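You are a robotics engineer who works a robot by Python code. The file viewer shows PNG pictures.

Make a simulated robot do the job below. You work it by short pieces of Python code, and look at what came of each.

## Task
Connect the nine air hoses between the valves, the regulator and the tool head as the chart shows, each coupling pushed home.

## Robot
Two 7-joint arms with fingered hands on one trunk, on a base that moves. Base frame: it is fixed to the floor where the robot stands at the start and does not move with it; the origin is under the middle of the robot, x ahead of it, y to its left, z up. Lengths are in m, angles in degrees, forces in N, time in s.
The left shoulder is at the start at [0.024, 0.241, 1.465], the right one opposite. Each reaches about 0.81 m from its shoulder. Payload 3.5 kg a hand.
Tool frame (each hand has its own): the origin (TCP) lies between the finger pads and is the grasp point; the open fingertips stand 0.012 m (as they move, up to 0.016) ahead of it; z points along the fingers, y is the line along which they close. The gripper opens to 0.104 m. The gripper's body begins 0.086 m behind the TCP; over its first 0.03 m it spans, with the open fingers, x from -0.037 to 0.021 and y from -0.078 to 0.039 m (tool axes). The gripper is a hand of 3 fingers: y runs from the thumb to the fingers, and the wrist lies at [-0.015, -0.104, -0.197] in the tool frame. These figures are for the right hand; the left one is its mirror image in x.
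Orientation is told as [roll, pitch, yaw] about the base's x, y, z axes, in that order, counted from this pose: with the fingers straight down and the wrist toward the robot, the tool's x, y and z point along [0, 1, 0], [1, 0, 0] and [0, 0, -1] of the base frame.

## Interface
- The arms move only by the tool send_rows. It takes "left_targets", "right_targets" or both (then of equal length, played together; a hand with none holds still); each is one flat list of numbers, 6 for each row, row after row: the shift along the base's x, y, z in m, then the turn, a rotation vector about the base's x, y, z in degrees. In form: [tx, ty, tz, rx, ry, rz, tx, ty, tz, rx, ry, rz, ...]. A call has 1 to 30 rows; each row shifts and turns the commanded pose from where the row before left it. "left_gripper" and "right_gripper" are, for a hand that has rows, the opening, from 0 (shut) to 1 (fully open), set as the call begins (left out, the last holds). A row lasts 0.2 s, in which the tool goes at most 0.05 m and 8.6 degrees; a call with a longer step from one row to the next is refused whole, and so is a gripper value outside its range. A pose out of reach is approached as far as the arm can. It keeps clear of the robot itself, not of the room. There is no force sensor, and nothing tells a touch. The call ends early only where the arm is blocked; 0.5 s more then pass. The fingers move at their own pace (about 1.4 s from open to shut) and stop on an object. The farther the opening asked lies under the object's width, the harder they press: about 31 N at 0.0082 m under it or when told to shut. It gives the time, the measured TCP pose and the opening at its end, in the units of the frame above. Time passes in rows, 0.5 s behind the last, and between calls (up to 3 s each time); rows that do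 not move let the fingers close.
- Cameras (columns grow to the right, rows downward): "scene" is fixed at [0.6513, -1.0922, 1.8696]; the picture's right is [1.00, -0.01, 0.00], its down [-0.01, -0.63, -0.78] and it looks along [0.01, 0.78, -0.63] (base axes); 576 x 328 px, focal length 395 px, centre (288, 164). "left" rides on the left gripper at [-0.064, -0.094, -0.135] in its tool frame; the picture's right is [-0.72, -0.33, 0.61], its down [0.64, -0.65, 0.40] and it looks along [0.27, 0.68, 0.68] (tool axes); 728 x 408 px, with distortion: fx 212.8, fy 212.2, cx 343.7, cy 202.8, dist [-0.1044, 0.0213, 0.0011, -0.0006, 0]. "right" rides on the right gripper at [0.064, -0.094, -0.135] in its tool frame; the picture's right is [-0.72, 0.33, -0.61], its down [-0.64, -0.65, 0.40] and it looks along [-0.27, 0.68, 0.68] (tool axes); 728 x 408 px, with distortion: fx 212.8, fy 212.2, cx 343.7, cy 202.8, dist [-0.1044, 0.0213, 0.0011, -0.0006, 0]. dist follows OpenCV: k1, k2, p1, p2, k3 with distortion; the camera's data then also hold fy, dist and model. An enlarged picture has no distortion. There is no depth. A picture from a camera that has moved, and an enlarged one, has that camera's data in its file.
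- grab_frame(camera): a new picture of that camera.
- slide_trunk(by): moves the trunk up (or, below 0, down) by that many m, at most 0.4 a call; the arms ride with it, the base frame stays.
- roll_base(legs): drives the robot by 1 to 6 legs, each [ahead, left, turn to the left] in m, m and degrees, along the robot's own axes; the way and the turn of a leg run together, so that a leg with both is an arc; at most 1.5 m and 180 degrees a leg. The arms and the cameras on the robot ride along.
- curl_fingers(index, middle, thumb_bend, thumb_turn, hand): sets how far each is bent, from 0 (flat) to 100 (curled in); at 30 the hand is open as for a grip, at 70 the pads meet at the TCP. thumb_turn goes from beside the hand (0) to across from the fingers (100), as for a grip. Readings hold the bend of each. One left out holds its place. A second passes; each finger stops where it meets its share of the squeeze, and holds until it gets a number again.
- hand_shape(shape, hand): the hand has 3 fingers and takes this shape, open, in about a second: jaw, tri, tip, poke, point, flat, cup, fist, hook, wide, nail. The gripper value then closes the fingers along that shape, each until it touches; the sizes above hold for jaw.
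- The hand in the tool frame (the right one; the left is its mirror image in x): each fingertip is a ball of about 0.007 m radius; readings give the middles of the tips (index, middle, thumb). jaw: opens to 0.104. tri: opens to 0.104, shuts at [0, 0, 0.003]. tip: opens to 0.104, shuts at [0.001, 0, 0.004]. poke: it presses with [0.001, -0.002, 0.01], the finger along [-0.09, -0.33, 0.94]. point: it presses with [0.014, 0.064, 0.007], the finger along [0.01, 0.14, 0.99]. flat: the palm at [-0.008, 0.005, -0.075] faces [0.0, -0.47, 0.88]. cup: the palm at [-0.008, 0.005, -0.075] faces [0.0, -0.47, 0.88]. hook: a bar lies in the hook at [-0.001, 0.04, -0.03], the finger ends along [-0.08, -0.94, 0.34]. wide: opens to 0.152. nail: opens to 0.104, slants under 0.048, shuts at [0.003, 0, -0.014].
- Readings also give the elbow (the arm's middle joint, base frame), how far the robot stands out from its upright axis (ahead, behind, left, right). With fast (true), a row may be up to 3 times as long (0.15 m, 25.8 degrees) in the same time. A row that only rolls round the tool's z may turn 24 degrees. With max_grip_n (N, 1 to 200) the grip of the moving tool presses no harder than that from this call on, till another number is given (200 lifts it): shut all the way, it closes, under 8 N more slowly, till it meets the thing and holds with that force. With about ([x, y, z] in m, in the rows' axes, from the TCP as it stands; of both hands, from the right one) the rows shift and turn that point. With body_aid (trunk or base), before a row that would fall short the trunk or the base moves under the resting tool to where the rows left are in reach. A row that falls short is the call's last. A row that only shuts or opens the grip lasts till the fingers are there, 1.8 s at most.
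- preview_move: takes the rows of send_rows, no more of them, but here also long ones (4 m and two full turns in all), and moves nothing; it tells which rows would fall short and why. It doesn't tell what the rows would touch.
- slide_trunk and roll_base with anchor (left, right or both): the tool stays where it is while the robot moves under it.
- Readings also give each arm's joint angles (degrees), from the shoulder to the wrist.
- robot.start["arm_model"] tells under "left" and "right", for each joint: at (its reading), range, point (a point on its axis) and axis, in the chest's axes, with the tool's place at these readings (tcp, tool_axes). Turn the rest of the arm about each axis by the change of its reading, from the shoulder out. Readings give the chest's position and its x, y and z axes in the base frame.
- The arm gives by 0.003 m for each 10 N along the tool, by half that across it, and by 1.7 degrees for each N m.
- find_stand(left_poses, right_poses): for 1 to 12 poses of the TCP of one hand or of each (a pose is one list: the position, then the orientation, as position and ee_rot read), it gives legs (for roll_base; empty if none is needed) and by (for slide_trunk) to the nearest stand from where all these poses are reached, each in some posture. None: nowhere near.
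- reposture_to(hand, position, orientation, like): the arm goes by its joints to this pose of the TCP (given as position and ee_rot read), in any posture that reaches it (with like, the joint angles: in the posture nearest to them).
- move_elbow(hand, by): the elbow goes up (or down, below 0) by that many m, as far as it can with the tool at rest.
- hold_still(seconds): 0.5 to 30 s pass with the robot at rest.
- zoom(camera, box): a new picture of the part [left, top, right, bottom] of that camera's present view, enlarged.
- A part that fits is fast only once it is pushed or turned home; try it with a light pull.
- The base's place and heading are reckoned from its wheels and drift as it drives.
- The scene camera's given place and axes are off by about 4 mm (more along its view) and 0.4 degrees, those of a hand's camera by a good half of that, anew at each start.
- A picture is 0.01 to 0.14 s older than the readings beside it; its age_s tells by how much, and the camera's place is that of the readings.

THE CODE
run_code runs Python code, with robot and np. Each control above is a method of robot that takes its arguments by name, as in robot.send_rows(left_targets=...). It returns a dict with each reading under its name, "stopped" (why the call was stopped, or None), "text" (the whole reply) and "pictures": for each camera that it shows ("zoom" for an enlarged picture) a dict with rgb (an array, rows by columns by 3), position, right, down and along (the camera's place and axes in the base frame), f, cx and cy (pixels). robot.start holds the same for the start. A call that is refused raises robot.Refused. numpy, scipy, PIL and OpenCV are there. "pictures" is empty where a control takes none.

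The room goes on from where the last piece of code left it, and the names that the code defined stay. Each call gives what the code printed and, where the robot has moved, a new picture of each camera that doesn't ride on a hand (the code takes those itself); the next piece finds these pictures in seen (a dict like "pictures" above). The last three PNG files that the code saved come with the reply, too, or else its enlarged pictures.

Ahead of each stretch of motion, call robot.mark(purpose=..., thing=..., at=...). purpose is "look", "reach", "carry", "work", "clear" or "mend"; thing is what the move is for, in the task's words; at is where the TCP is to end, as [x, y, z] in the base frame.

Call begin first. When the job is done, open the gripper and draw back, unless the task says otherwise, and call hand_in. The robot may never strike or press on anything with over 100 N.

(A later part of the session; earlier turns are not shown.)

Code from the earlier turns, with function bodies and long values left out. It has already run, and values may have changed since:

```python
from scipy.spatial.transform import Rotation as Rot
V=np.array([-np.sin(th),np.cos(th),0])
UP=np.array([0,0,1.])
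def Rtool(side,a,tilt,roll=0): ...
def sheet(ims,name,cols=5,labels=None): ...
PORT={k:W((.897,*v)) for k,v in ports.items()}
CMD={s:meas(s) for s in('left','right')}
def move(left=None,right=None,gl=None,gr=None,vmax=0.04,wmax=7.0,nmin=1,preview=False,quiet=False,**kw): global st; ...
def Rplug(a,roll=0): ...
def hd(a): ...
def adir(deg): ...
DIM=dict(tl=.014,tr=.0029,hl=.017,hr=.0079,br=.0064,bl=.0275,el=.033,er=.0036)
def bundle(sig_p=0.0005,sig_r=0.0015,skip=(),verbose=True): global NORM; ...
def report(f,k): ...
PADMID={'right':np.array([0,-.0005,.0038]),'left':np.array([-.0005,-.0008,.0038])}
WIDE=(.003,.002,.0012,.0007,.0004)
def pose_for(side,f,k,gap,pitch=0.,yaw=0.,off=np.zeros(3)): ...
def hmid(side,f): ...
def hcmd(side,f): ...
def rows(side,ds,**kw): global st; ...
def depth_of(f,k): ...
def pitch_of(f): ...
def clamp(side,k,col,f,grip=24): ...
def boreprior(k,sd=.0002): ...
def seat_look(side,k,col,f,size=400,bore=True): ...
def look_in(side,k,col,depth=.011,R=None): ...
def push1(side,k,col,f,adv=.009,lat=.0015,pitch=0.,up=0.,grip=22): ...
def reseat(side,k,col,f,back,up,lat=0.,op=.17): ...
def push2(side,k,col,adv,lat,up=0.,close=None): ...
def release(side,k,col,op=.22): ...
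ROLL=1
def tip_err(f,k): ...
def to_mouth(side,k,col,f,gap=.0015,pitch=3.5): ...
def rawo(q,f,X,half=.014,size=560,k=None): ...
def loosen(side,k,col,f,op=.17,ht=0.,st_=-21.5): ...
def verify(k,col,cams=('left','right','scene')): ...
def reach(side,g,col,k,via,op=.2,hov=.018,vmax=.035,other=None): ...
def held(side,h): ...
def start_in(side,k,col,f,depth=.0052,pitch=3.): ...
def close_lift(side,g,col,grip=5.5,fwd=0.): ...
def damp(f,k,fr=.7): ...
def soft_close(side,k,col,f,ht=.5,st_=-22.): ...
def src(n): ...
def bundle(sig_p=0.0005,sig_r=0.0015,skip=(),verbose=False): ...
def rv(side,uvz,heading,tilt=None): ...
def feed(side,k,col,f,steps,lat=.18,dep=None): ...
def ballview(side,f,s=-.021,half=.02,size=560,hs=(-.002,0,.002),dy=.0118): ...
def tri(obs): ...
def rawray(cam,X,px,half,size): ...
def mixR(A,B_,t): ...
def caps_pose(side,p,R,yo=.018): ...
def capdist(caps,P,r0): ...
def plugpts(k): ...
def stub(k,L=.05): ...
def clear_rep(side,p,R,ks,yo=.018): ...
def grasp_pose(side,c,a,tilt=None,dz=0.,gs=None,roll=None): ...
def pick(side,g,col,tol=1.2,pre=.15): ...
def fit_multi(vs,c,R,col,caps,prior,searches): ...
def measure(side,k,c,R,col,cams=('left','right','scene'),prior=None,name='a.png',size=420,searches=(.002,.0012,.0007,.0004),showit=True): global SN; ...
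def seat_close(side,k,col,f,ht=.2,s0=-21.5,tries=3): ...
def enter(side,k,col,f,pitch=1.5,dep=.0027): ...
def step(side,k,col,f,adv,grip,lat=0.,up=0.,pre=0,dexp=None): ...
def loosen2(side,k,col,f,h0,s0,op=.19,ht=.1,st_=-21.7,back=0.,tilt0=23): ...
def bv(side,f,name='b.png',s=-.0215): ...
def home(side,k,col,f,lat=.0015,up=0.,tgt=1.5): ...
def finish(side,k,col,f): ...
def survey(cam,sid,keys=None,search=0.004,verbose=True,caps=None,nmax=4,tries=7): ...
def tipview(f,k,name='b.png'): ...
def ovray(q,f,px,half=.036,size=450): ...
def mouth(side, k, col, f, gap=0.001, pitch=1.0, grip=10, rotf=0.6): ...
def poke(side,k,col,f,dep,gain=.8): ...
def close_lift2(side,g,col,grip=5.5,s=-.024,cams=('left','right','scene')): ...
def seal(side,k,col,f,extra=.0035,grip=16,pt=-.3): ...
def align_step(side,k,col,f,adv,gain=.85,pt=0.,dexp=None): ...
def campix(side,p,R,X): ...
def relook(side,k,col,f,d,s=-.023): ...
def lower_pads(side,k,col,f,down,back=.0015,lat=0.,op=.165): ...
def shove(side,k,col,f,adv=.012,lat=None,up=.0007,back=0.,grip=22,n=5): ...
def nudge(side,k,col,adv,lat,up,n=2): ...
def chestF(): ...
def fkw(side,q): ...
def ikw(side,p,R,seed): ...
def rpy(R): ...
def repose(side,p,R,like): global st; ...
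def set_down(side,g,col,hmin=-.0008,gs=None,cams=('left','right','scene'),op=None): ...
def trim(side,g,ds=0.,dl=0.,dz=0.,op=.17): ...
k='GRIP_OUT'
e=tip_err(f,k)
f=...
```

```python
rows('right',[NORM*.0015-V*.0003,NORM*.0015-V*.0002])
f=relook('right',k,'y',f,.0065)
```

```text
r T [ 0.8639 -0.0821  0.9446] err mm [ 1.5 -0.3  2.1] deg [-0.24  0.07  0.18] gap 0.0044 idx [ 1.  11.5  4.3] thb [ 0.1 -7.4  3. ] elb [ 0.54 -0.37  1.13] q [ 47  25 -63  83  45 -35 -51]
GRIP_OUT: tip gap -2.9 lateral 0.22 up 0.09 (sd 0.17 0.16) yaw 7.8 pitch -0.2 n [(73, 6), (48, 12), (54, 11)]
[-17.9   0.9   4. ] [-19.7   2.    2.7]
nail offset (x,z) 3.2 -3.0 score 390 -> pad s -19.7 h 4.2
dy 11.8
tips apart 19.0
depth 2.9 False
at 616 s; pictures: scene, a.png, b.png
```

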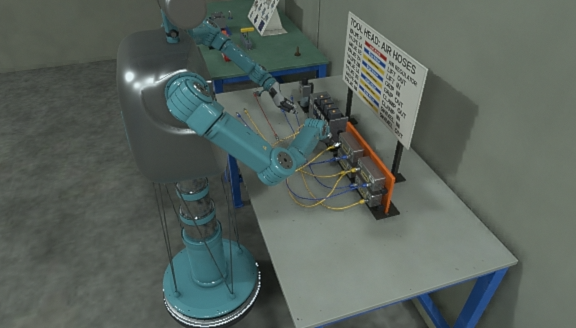

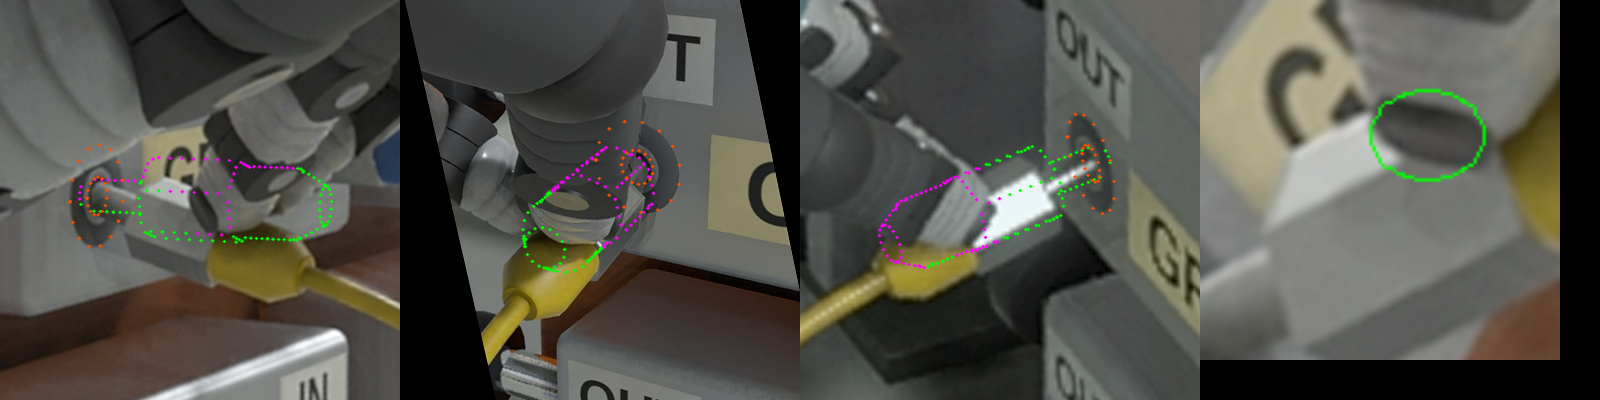

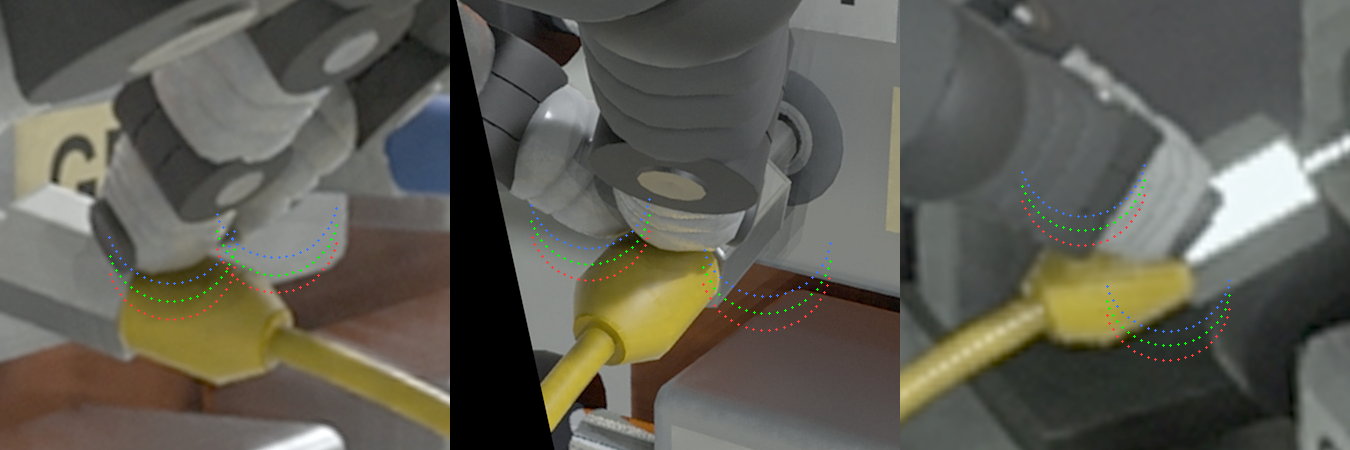

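```python
best=None
for pt in (13,17):
    a=NORM*np.cos(np.radians(pt))+UP*np.sin(np.radians(pt))
    ff=measure('right',k,PORT[k]+a*(.0018-DIM['tl']),Rplug(a,np.arctan2(f['R'][2,1],f['R'][2,2])),'y',size=450,showit=False,searches=WIDE,prior=None)
    print(hmid('right',ff),hcmd('right',ff))
f=ff
X=PORT[k]-NORM*.004
sheet(f['ims'],'a.png',3); sheet([np.clip(255*(rawo(q,f,X,half=.013,size=450,k=k)/255.)**.75,0,255).astype(np.uint8) for q in f['vs']],'b.png',3)
```

```text
GRIP_OUT: tip gap -3.3 lateral -0.26 up 0.60 (sd 0.18 0.11) yaw -0.5 pitch 15.5 n [(90, 35), (56, 41), (72, 35)]
[-15.9  -3.2  12. ] [-18.1  -2.5  11.2]
GRIP_OUT: tip gap -3.3 lateral -0.33 up 0.52 (sd 0.17 0.10) yaw -0.5 pitch 15.3 n [(87, 34), (61, 42), (75, 44)]
[-15.9  -3.2  11.9] [-18.2  -2.4  11.2]
at 616 s; pictures: a.png, b.png
```

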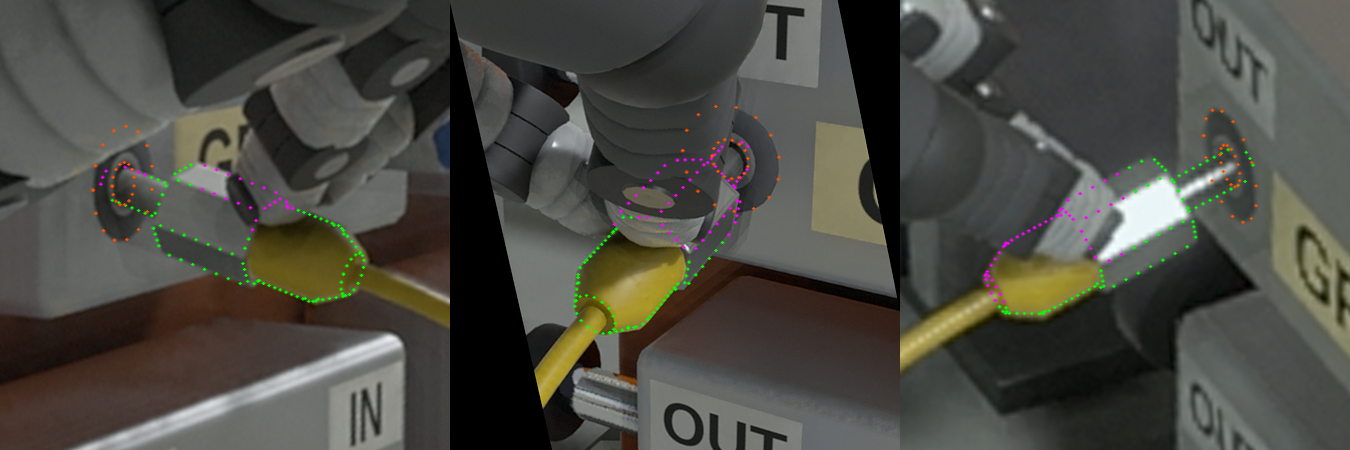

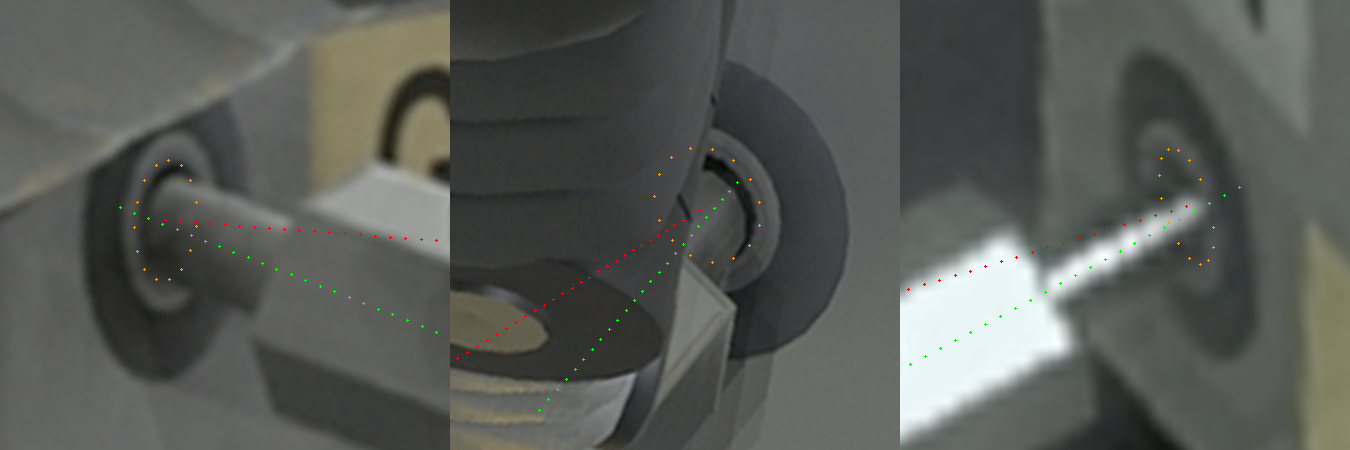

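```python
robot.mark(purpose='mend',thing='yellow hose coupling at GRIP OUT',at=[float(x) for x in CMD['right'][0]-UP*.008-NORM*.004])
rows('right',[np.zeros(3)],right_gripper=.2,max_grip_n=200)
def hang_look(side,k,col,f,d=.003,pt=8,s=-.023):
    a=NORM*np.cos(np.radians(pt))+UP*np.sin(np.radians(pt))
    f=seat_look(side,k,col,dict(c=PORT[k]+a*(d-DIM['tl']),R=Rplug(a,np.arctan2(f['R'][2,1],f['R'][2,2]))),bore=False); bv(side,f,s=s); return f
f=hang_look('right',k,'y',f,.003,10)
```

```text
r T [ 0.8639 -0.082   0.9443] err mm [ 1.4 -0.2  1.8] deg [-0.34  0.07  0.18] gap 0.0219 idx [ 0.4 19.1  4.7] thb [ -0.3 -18.    3.4] elb [ 0.54 -0.37  1.13] q [ 47  25 -64  83  45 -34 -51]
GRIP_OUT: tip gap -2.7 lateral 0.06 up 0.07 (sd 0.16 0.10) yaw 0.5 pitch 11.0 n [(87, 36), (83, 63), (40, 15)]
[-16.3  -2.8   9.7] [-18.3  -2.2   9.1]
nail offset (x,z) 0.4 -1.4 score 368 -> pad s -16.8 h 10.6
dy 18.5
at 617 s; pictures: scene, a.png, b.png
```

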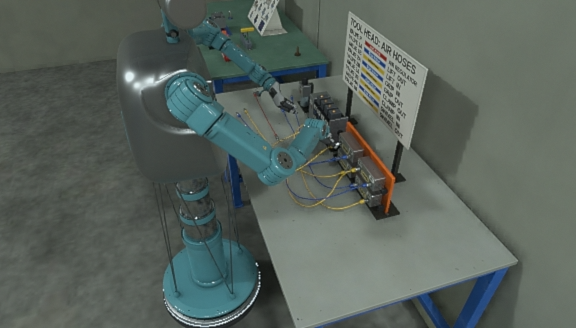

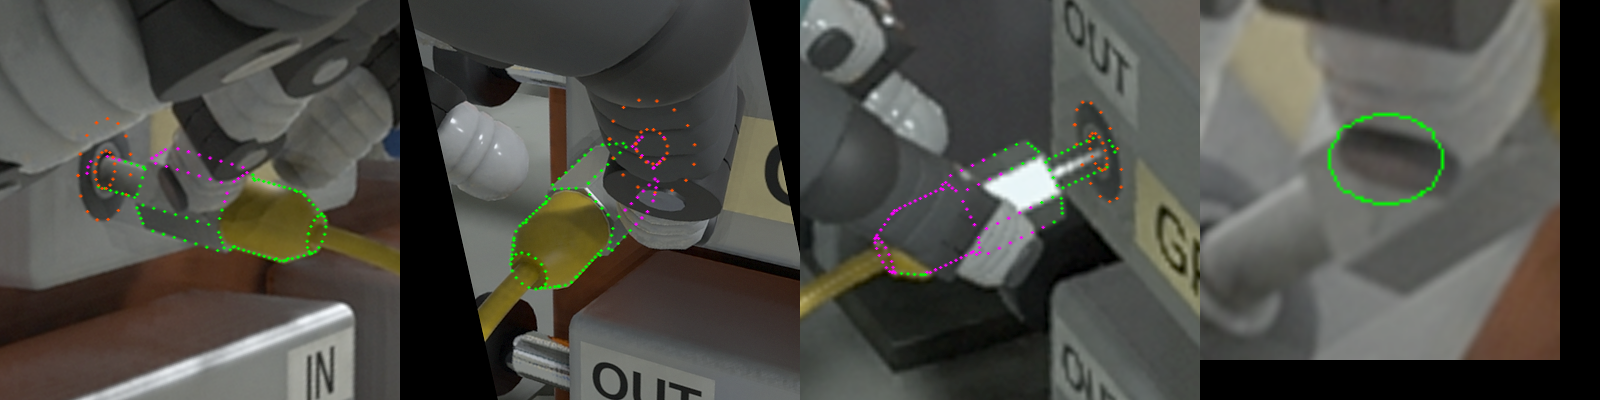

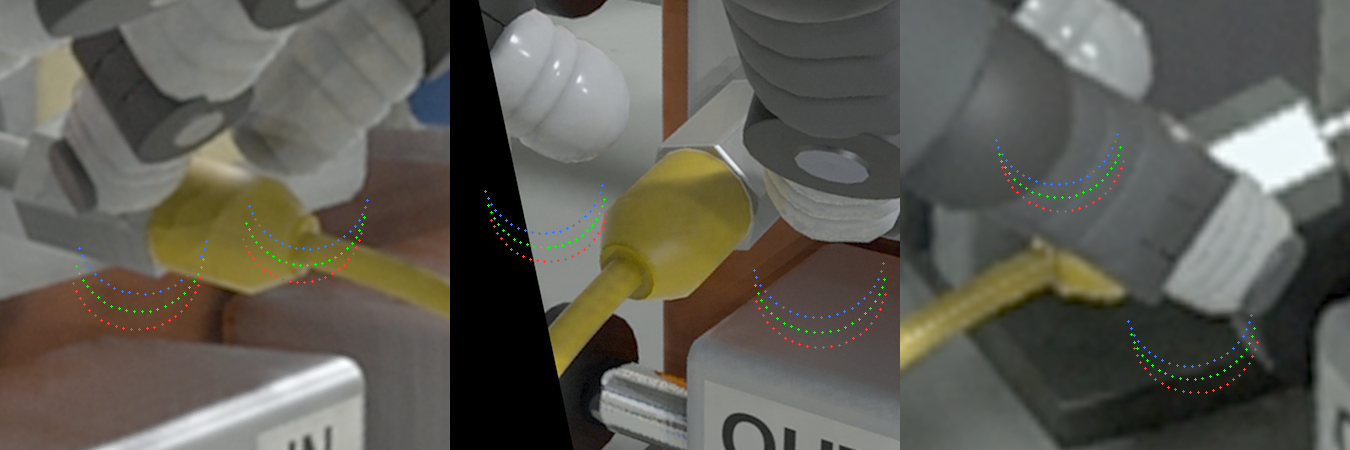

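```python
def pads_to(side,k,col,f,s=-.0235,h_=-.0003,tilt0=47,latf=1.,op=None):
    pc,Rc=CMD[side]; Rp=Rplug(f['R'][:,0]); hm=(hmid(side,f)*.5+hcmd(side,f)*.5)/1000
    d=Rp@(np.array([s,0,h_])-hm*np.array([1,latf,1])); X0=pc+Rc@PADMID[side]
    yaw=np.degrees(np.arctan2(Rc[:,1]@(-NORM)*(1 if side=='right' else -1),abs(Rc[:,1]@np.cross(UP,NORM))))
    Rn=Rtool(side,adir(hd(NORM)+yaw),tilt0+pitch_of(f),ROLL*(1 if side=='right' else -1)); Rm=mixR(Rc,Rn,.5)
    dl=Rp[:,1]*(Rp[:,1]@d); print('shift',(Rp.T@d*1000).round(1),'yaw',round(yaw,1),'turn',np.degrees(np.linalg.norm(Rot.from_matrix(Rn@Rc.T).as_rotvec())).round(1))
    kw={side:[(X0+dl+(d-dl)*.35-Rm@PADMID[side],Rm),(X0+d-Rn@PADMID[side],Rn)]}
    if op: kw['g'+side[0]]=op
    move(**kw,vmax=.004,wmax=4)
    return hang_look(side,k,col,f,depth_of(f,k),pitch_of(f))
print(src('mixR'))
f=pads_to('right',k,'y',f,latf=.8)
```

```text
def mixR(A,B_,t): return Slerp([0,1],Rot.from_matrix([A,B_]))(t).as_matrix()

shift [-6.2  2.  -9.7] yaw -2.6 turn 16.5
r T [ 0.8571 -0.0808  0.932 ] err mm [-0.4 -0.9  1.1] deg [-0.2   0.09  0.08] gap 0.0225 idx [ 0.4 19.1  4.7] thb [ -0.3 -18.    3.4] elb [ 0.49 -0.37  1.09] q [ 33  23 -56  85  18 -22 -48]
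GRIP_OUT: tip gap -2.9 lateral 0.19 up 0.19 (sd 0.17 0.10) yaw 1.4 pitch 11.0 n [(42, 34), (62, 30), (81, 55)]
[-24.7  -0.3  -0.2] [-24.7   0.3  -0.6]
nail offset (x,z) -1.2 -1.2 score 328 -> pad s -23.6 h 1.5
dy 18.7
at 619 s; pictures: scene, a.png, b.png
```

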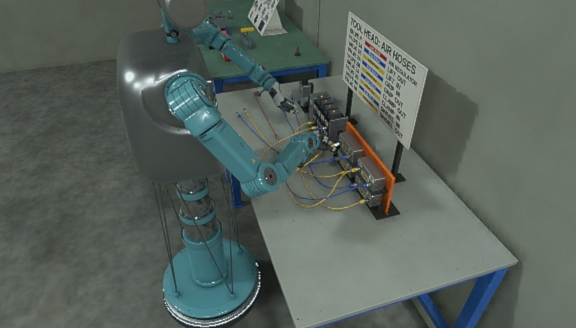

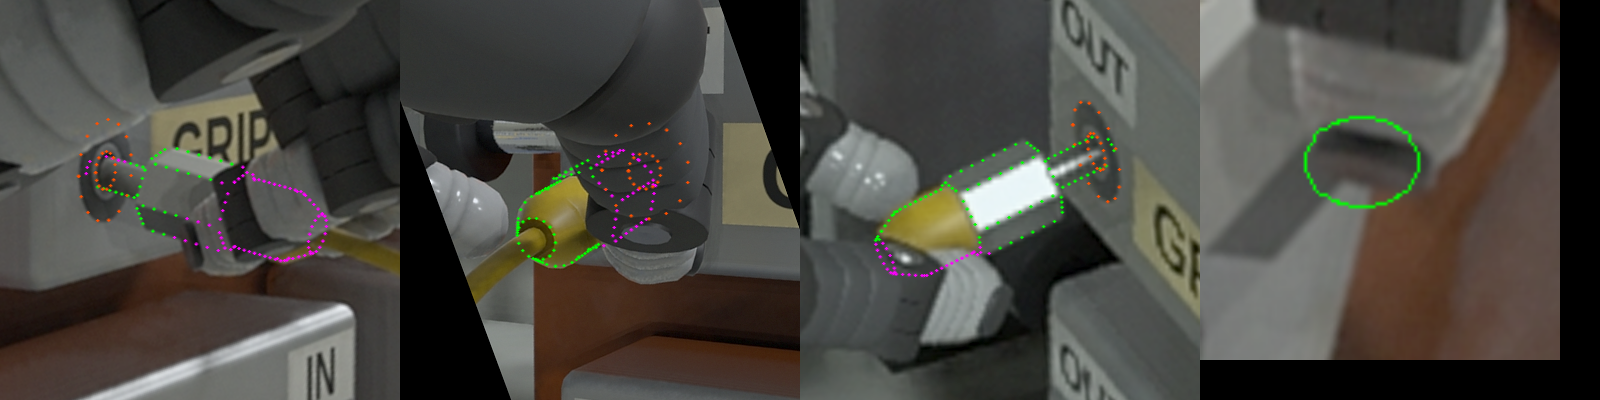

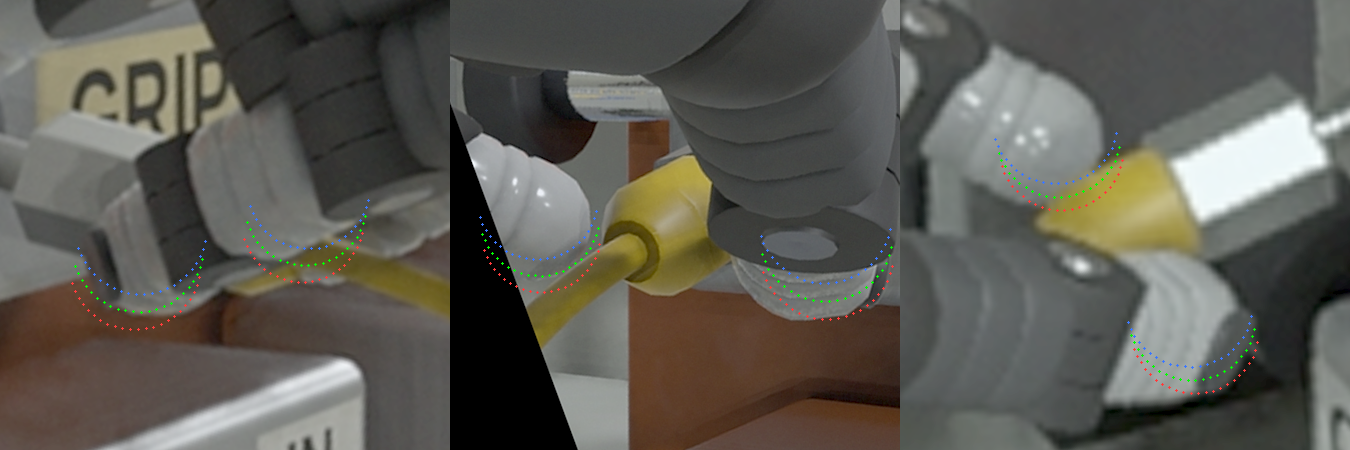

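```python
rows('right',[NORM*.0007+UP*.0002]+[np.zeros(3)]*3,right_gripper=0.,max_grip_n=6.5)
f=hang_look('right',k,'y',f,.0029,11); print(held('right',None))
```

```text
r T [ 0.8571 -0.0805  0.9325] err mm [-1.1 -0.6  1.4] deg [-0.2   0.09  0.08] gap 0.0076 idx [ 0.8 11.8  3.9] thb [  0.4 -10.7   2.8] elb [ 0.49 -0.37  1.09] q [ 33  23 -56  85  19 -22 -48]
GRIP_OUT: tip gap -2.5 lateral -0.02 up 0.27 (sd 0.20 0.10) yaw -3.3 pitch 10.8 n [(51, 39), (39, 16), (78, 56)]
[-25.1  -2.5   0.2] [-23.5  -2.6  -0.9]
nail offset (x,z) -1.0 2.0 score 356 -> pad s -22.8 h -0.3
dy 11.8
tips apart 22.5
True
at 621 s; pictures: scene, a.png, b.png
```

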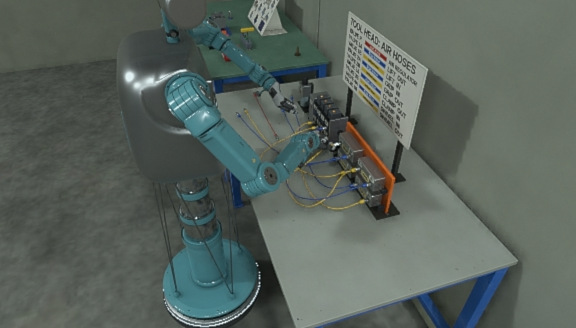

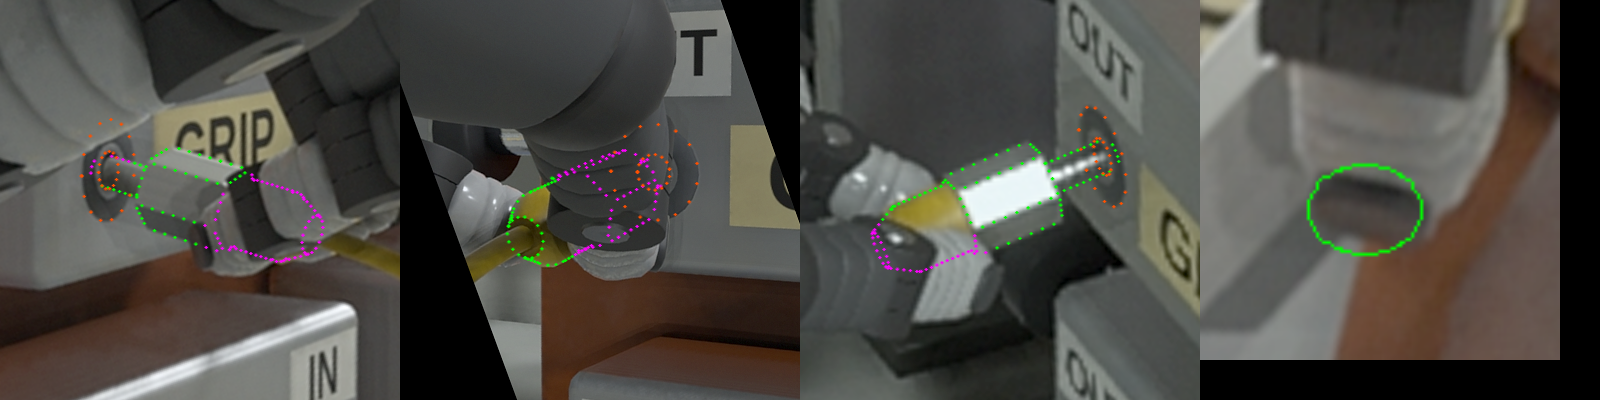

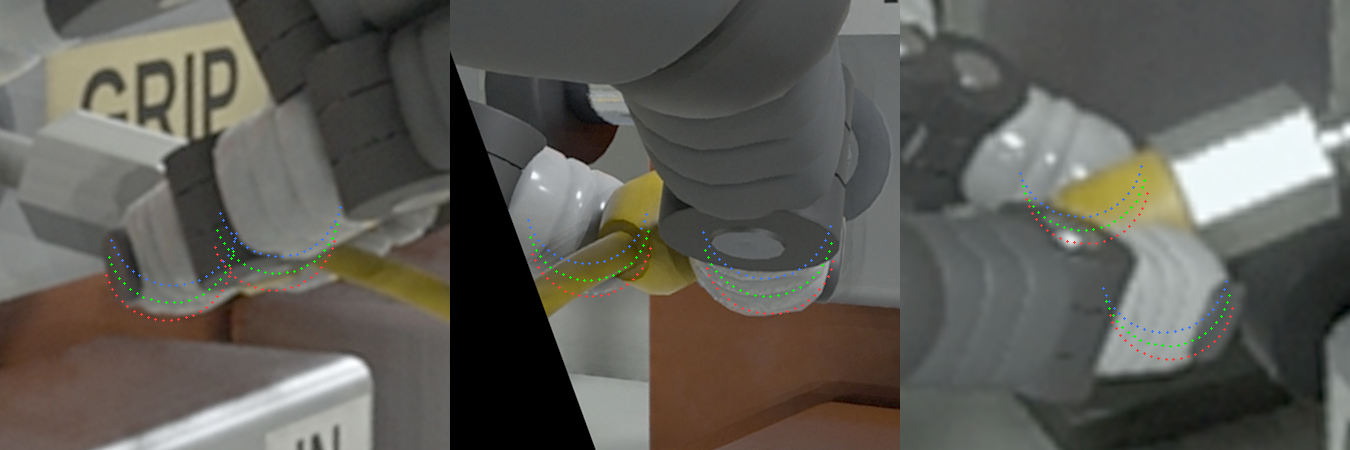

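```python
robot.mark(purpose='work',thing='yellow hose coupling into GRIP OUT',at=[float(x) for x in CMD['right'][0]+NORM*.011+UP*.006])
def level(side,k,col,f,dep,pitch=.5,yaw=0.,grip=12):
    t1,pred=pose_for(side,f,k,-dep,pitch=pitch,yaw=yaw); tipoff=f['c']+f['R'][:,0]*DIM['tl']-PORT[k]; tipoff-=NORM*(tipoff@NORM)
    move(**{side:[(t1[0]+tipoff*.5,t1[1])],'g'+side[0]:0},vmax=.0028,wmax=3,max_grip_n=grip)
    return relook(side,k,col,f,dep)
f=level('right',k,'y',f,.0035,pitch=.8,yaw=-.5)
```

```text
r T [ 0.8576 -0.0817  0.9388] err mm [-1.1  0.1  0.7] deg [-0.13  0.13 -0.14] gap 0.0088 idx [ 1.8 12.5  4.4] thb [  0.9 -11.3   3.3] elb [ 0.53 -0.39  1.13] q [ 44  27 -66  85  39 -26 -49]
GRIP_OUT: tip gap -1.9 lateral 0.05 up -0.14 (sd 0.14 0.09) yaw 0.2 pitch 0.6 n [(48, 36), (41, 15), (74, 50)]
[-22.9  -2.5  -1.2] [-22.1  -2.2  -0.7]
nail offset (x,z) 0.6 0.0 score 389 -> pad s -23.8 h -0.9
dy 11.9
tips apart 23.8
depth 1.9 True
at 622 s; pictures: scene, a.png, b.png
```

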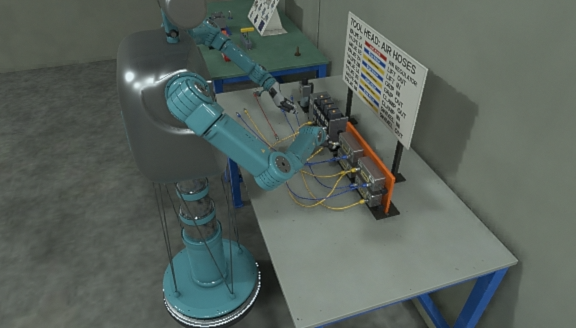

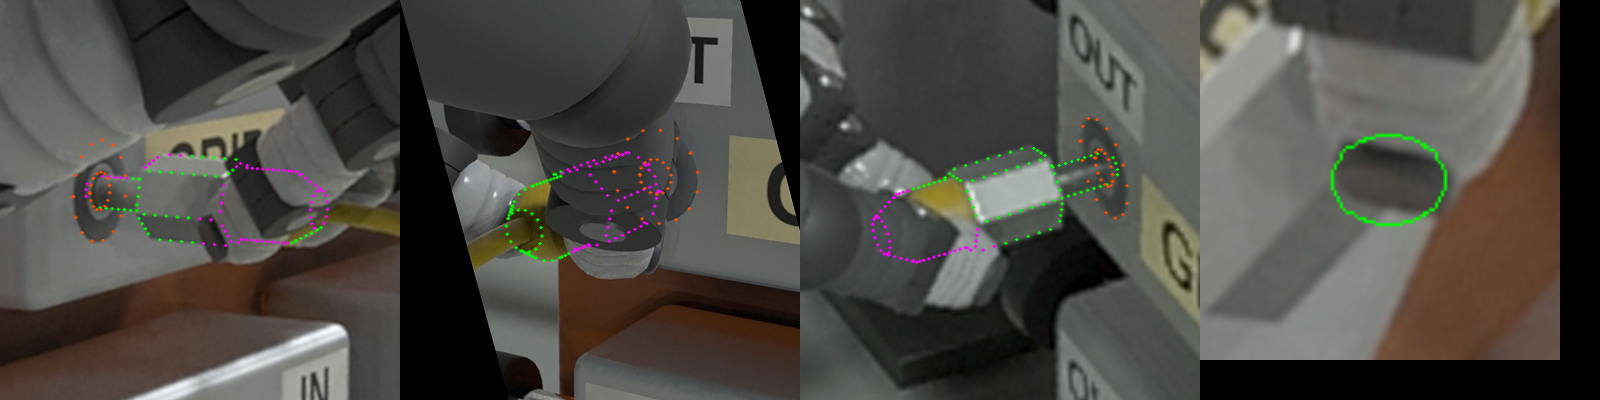

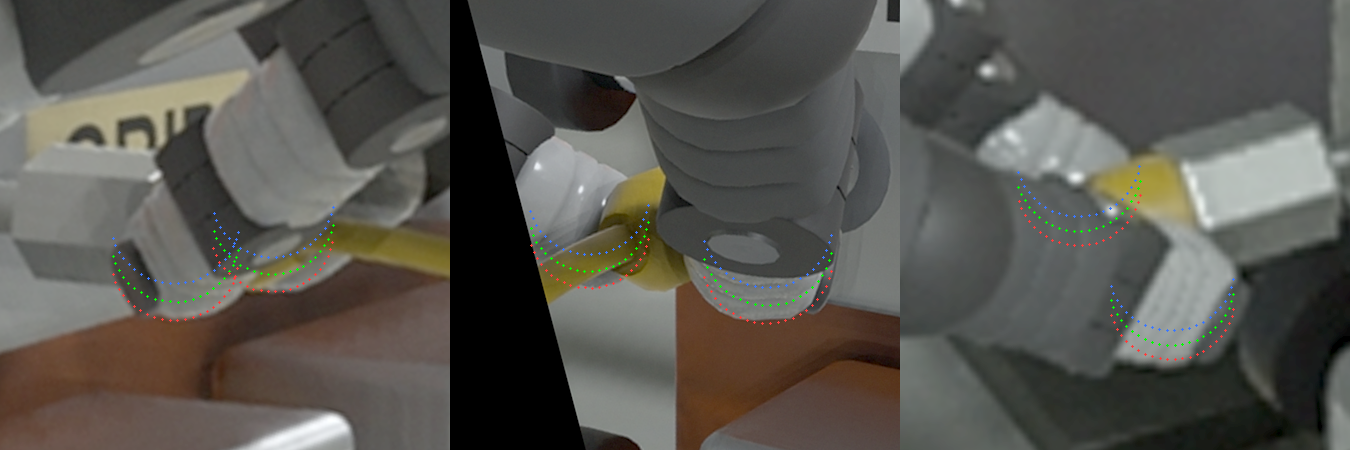

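```python
d=(NORM*.007-V*.0009+UP*.0001)/3
rows('right',[np.zeros(3),d,d,d],right_gripper=0.,max_grip_n=19)
f=relook('right',k,'y',f,.007)
```

```text
r T [ 0.8626 -0.083   0.939 ] err mm [-3.1 -0.3  0.8] deg [-0.13  0.03 -0.24] gap 0.0083 idx [ 4.9 11.7  4.1] thb [ 0.7 -8.8  2.3] elb [ 0.53 -0.39  1.13] q [ 46  27 -67  83  41 -26 -50]
GRIP_OUT: tip gap -7.5 lateral 0.19 up 0.08 (sd 0.18 0.13) yaw 1.2 pitch 0.3 n [(46, 28), (29, 14), (76, 21)]
[-22.8  -3.7  -1.1] [-20.6  -2.6  -1.1]
nail offset (x,z) 2.8 1.4 score 361 -> pad s -24.5 h -3.7
dy 11.8
tips apart 21.0
depth 7.5 True
at 623 s; pictures: scene, a.png, b.png
```

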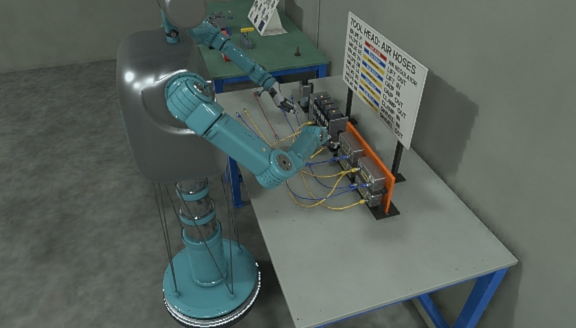

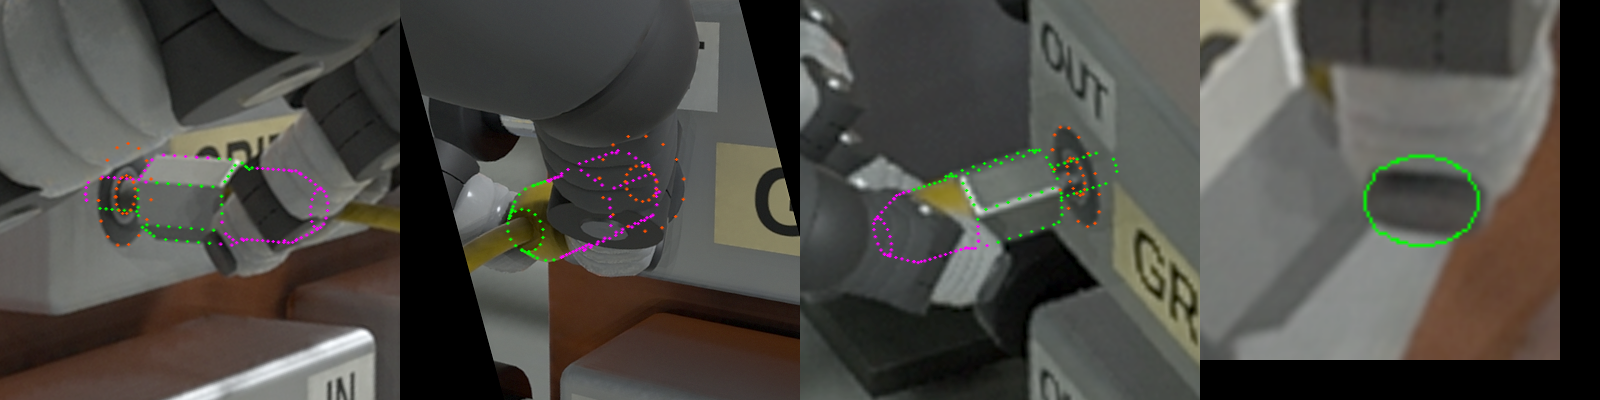

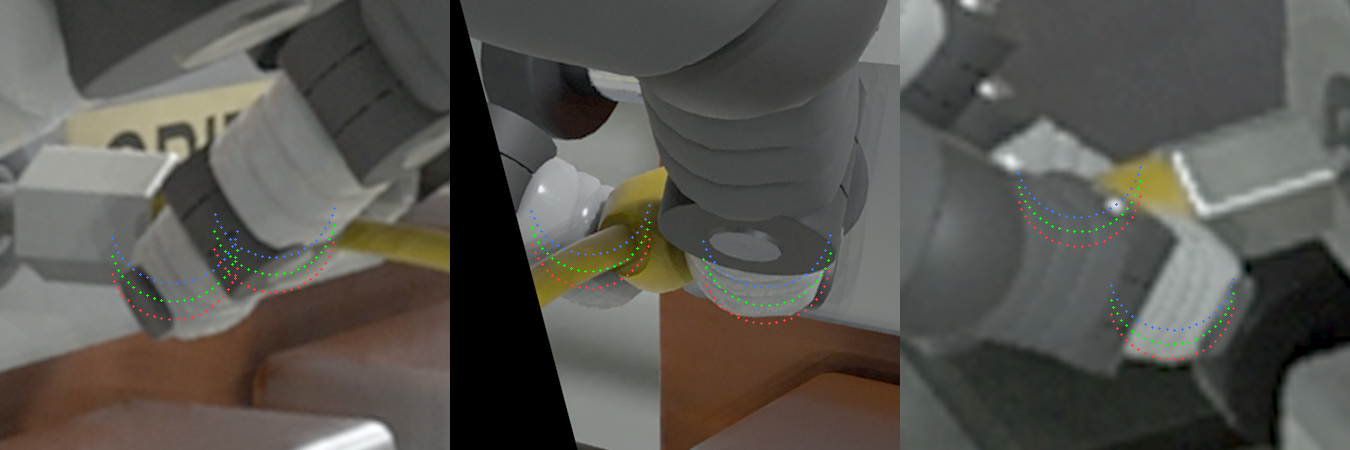

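```python
f=lower_pads('right',k,'y',f,-.0002,back=.002,lat=.0006,op=.17)
```

```text
r T [ 0.864  -0.0828  0.9385] err mm [ 0.2 -0.1  0.3] deg [-0.13  0.03 -0.24] gap 0.0067 idx [ 2.2 12.2  3.8] thb [ 0.5 -9.   3.3] elb [ 0.53 -0.39  1.13] q [ 46  27 -67  83  40 -26 -50]
r T [ 0.863  -0.0818  0.9391] err mm [-0.7  0.4  0.7] deg [-0.03 -0.07 -0.05] gap 0.0149 idx [ 0.3 15.8  4.5] thb [  0.  -16.6   3.3] elb [ 0.54 -0.38  1.13] q [ 46  27 -67  83  40 -26 -50]
GRIP_OUT: tip gap -7.7 lateral -0.04 up -0.13 (sd 0.17 0.11) yaw 0.6 pitch -0.3 n [(38, 22), (65, 35), (75, 44)]
[-23.4  -1.8  -0.9] [-22.8  -2.2  -1. ]
nail offset (x,z) -1.4 1.6 score 379 -> pad s -21.5 h -0.7
dy 15.6
tips apart 32.4
depth 7.7 False
at 626 s; pictures: scene, a.png, b.png
```

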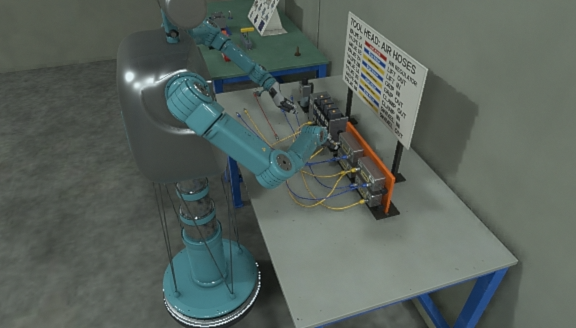

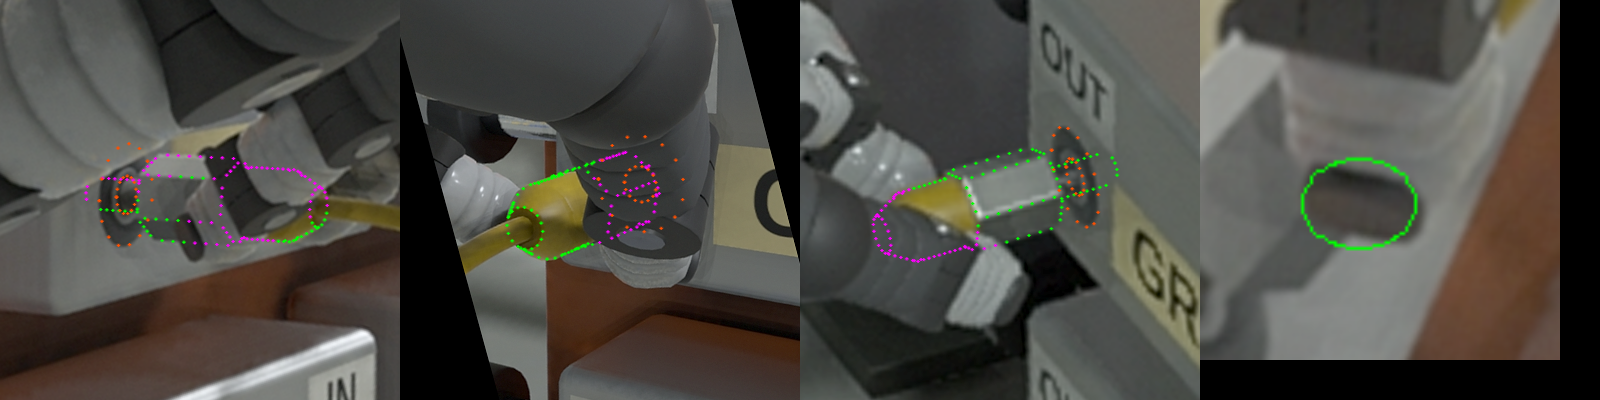

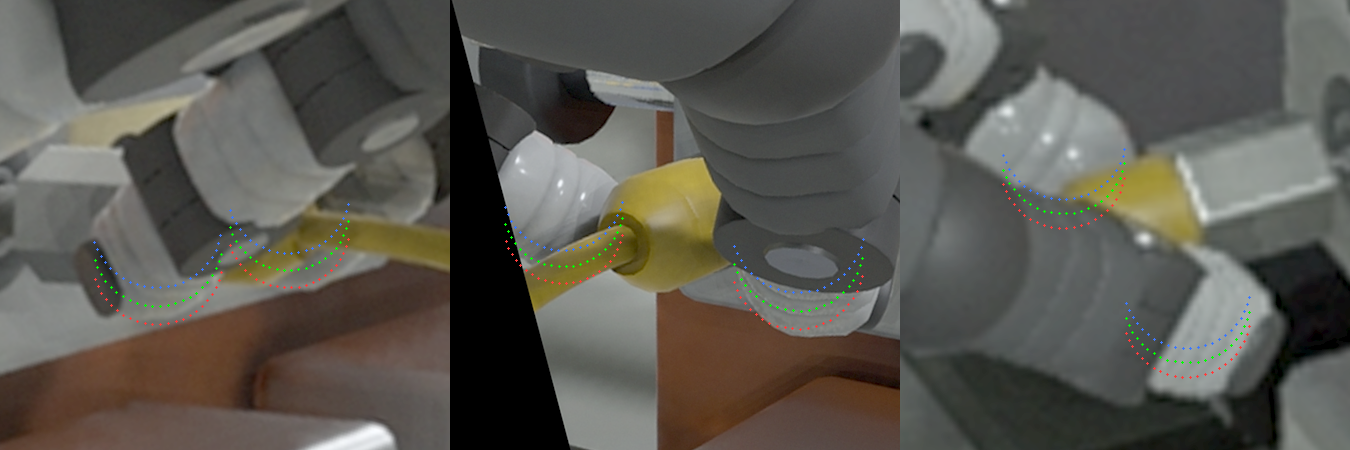

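```python
rows('right',[UP*.001+V*.0007])
f=shove('right',k,'y',f,adv=.0125,lat=.0025,up=0.)
```

```text
r T [ 0.864  -0.0817  0.9394] err mm [ 0.2 -0.3  0. ] deg [-0.03  0.03 -0.14] gap 0.0147 idx [ 0.3 15.8  4.5] thb [  0.  -16.6   3.3] elb [ 0.53 -0.38  1.13] q [ 46  27 -67  83  40 -26 -50]
r T [ 0.8687 -0.0806  0.9393] err mm [-7.5  3.4 -0.1] deg [-0.23  0.43  0.06] gap 0.0056 idx [ 2.9 10.2  3.8] thb [  2.  -10.6   2.8] elb [ 0.54 -0.38  1.14] q [ 47  26 -68  81  44 -25 -52]
GRIP_OUT: tip gap -9.6 lateral 0.21 up -0.04 (sd 0.25 0.16) yaw 1.6 pitch 0.1 n [(37, 15), (38, 20), (67, 30)]
[-20.3   0.4  -0.4] [-12.4  -3.8   0.1]
nail offset (x,z) 2.0 -0.4 score 373 -> pad s -21.4 h -1.6
dy 11.8
tips apart 20.8
depth 9.6 True cmd+depth -2.8
at 628 s; pictures: scene, a.png, b.png
```

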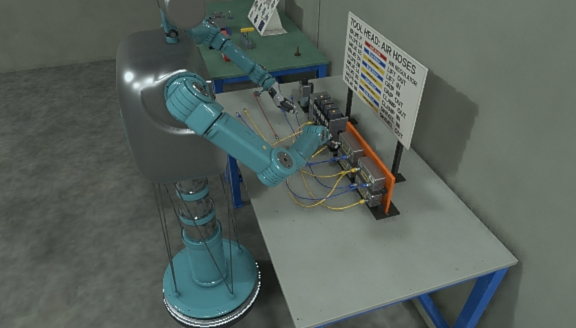

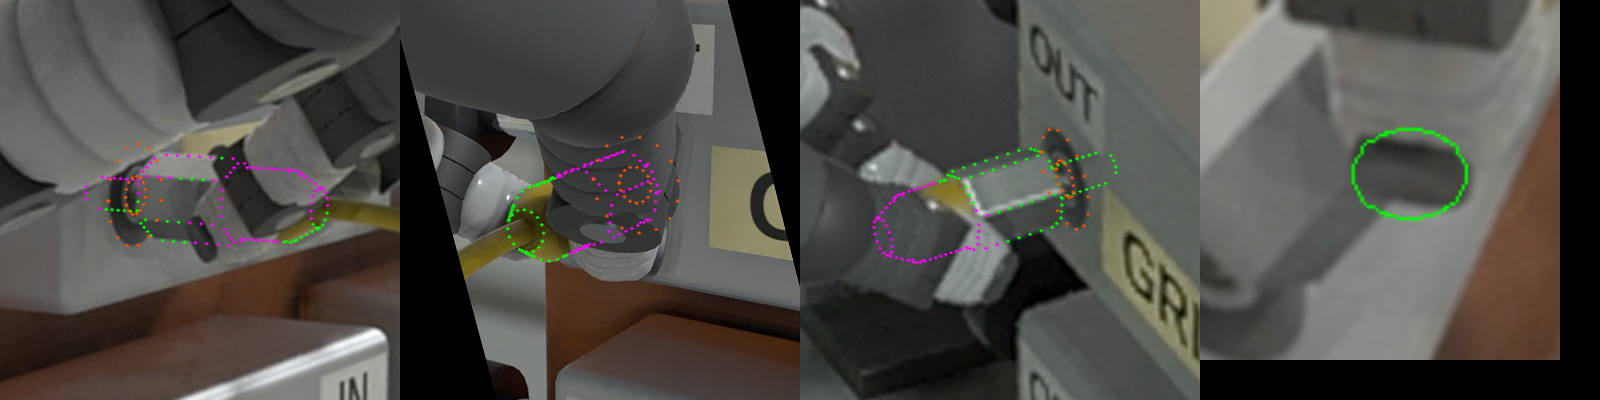

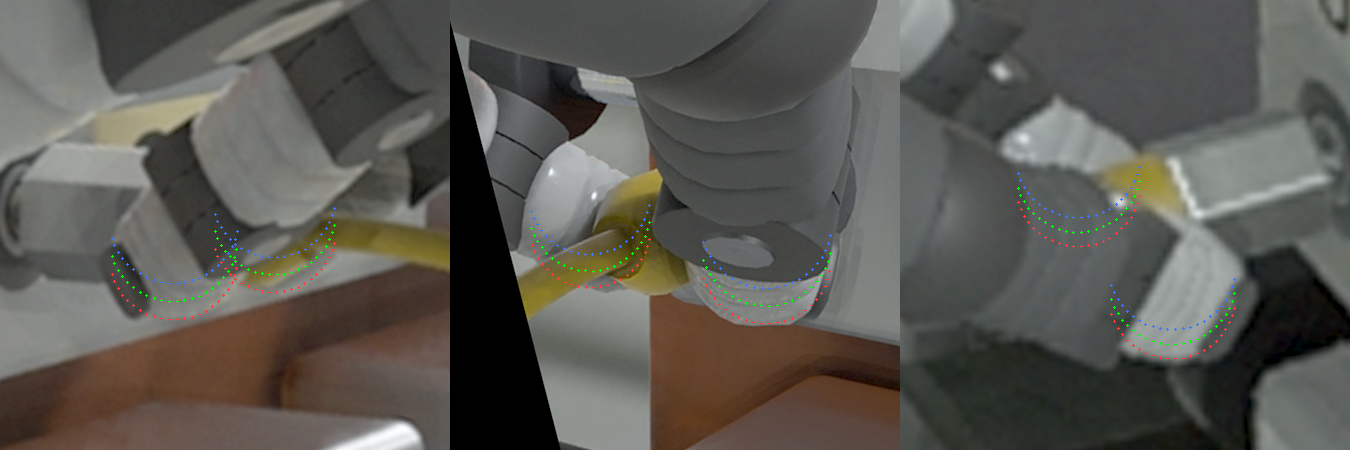

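```python
f=nudge('right',k,'y',.0035,.0003,.0002)
```

```text
r T [ 0.8713 -0.0822  0.9385] err mm [-8.5  1.5 -1.1] deg [-0.23  0.43  0.06] gap 0.0056 idx [ 2.9 10.2  3.8] thb [  2.  -10.6   2.8] elb [ 0.54 -0.38  1.14] q [ 48  26 -69  80  45 -24 -52]
GRIP_OUT: tip gap -13.0 lateral 0.37 up -0.16 (sd 0.28 0.17) yaw 2.1 pitch -0.8 n [(20, 7), (41, 20), (71, 38)]
[-20.8  -1.4  -1.7] [-12.2  -3.5   0. ]
nail offset (x,z) -0.2 1.0 score 383 -> pad s -19.5 h -2.2
dy 11.8
tips apart 20.8
depth 13.0 True cmd+depth 0.8
at 629 s; pictures: scene, a.png, b.png
```

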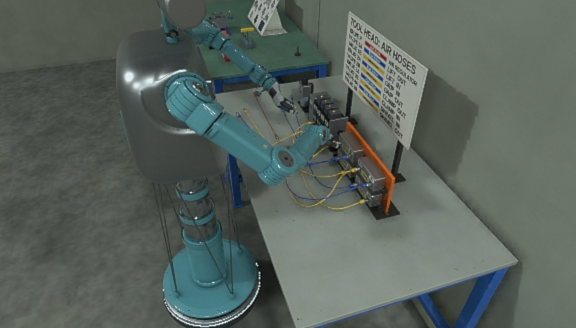

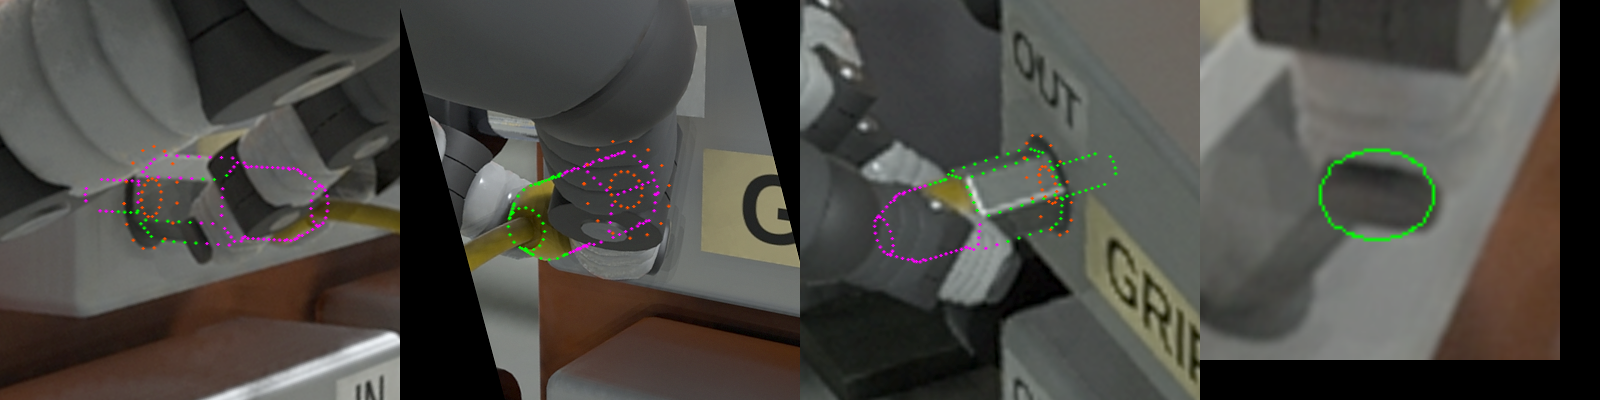

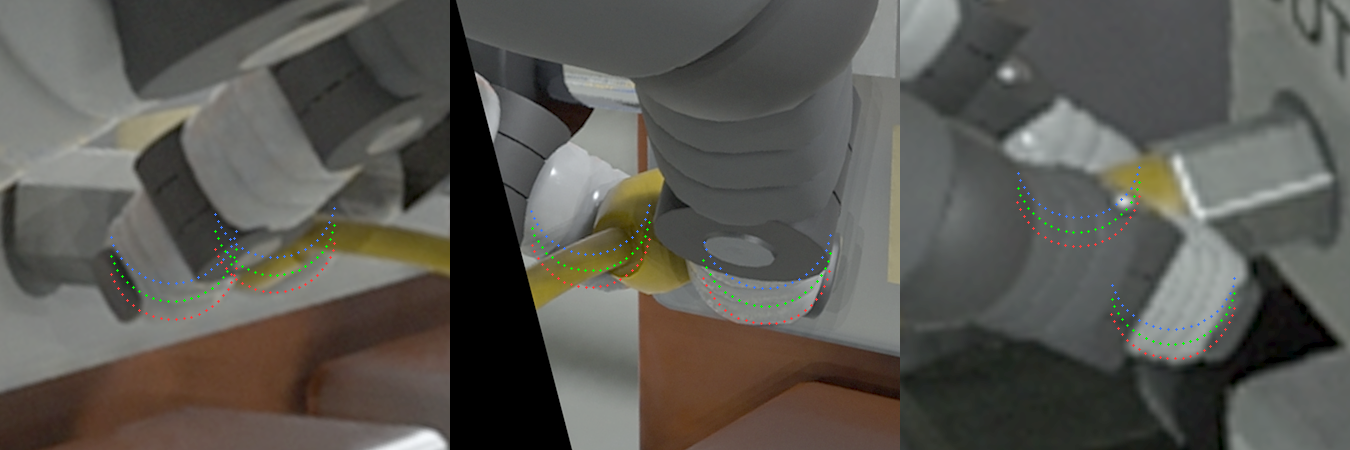

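```python
f=nudge('right',k,'y',.0012,.0008,-.0001)
```

```text
r T [ 0.8718 -0.0823  0.9383] err mm [-9.2  0.6 -1.2] deg [-0.23  0.43  0.06] gap 0.0057 idx [ 2.9 10.2  3.8] thb [  2.  -10.6   2.8] elb [ 0.54 -0.38  1.14] q [ 48  26 -69  80  45 -24 -53]
GRIP_OUT: tip gap -12.5 lateral 0.32 up -0.23 (sd 0.29 0.19) yaw 2.3 pitch -1.1 n [(25, 4), (45, 27), (69, 28)]
[-19.8  -1.2  -2. ] [-10.5  -2.6  -0.1]
nail offset (x,z) -0.2 1.0 score 358 -> pad s -18.4 h -2.4
dy 11.8
tips apart 20.8
depth 12.5 True cmd+depth 2.0
at 630 s; pictures: scene, a.png, b.png
```

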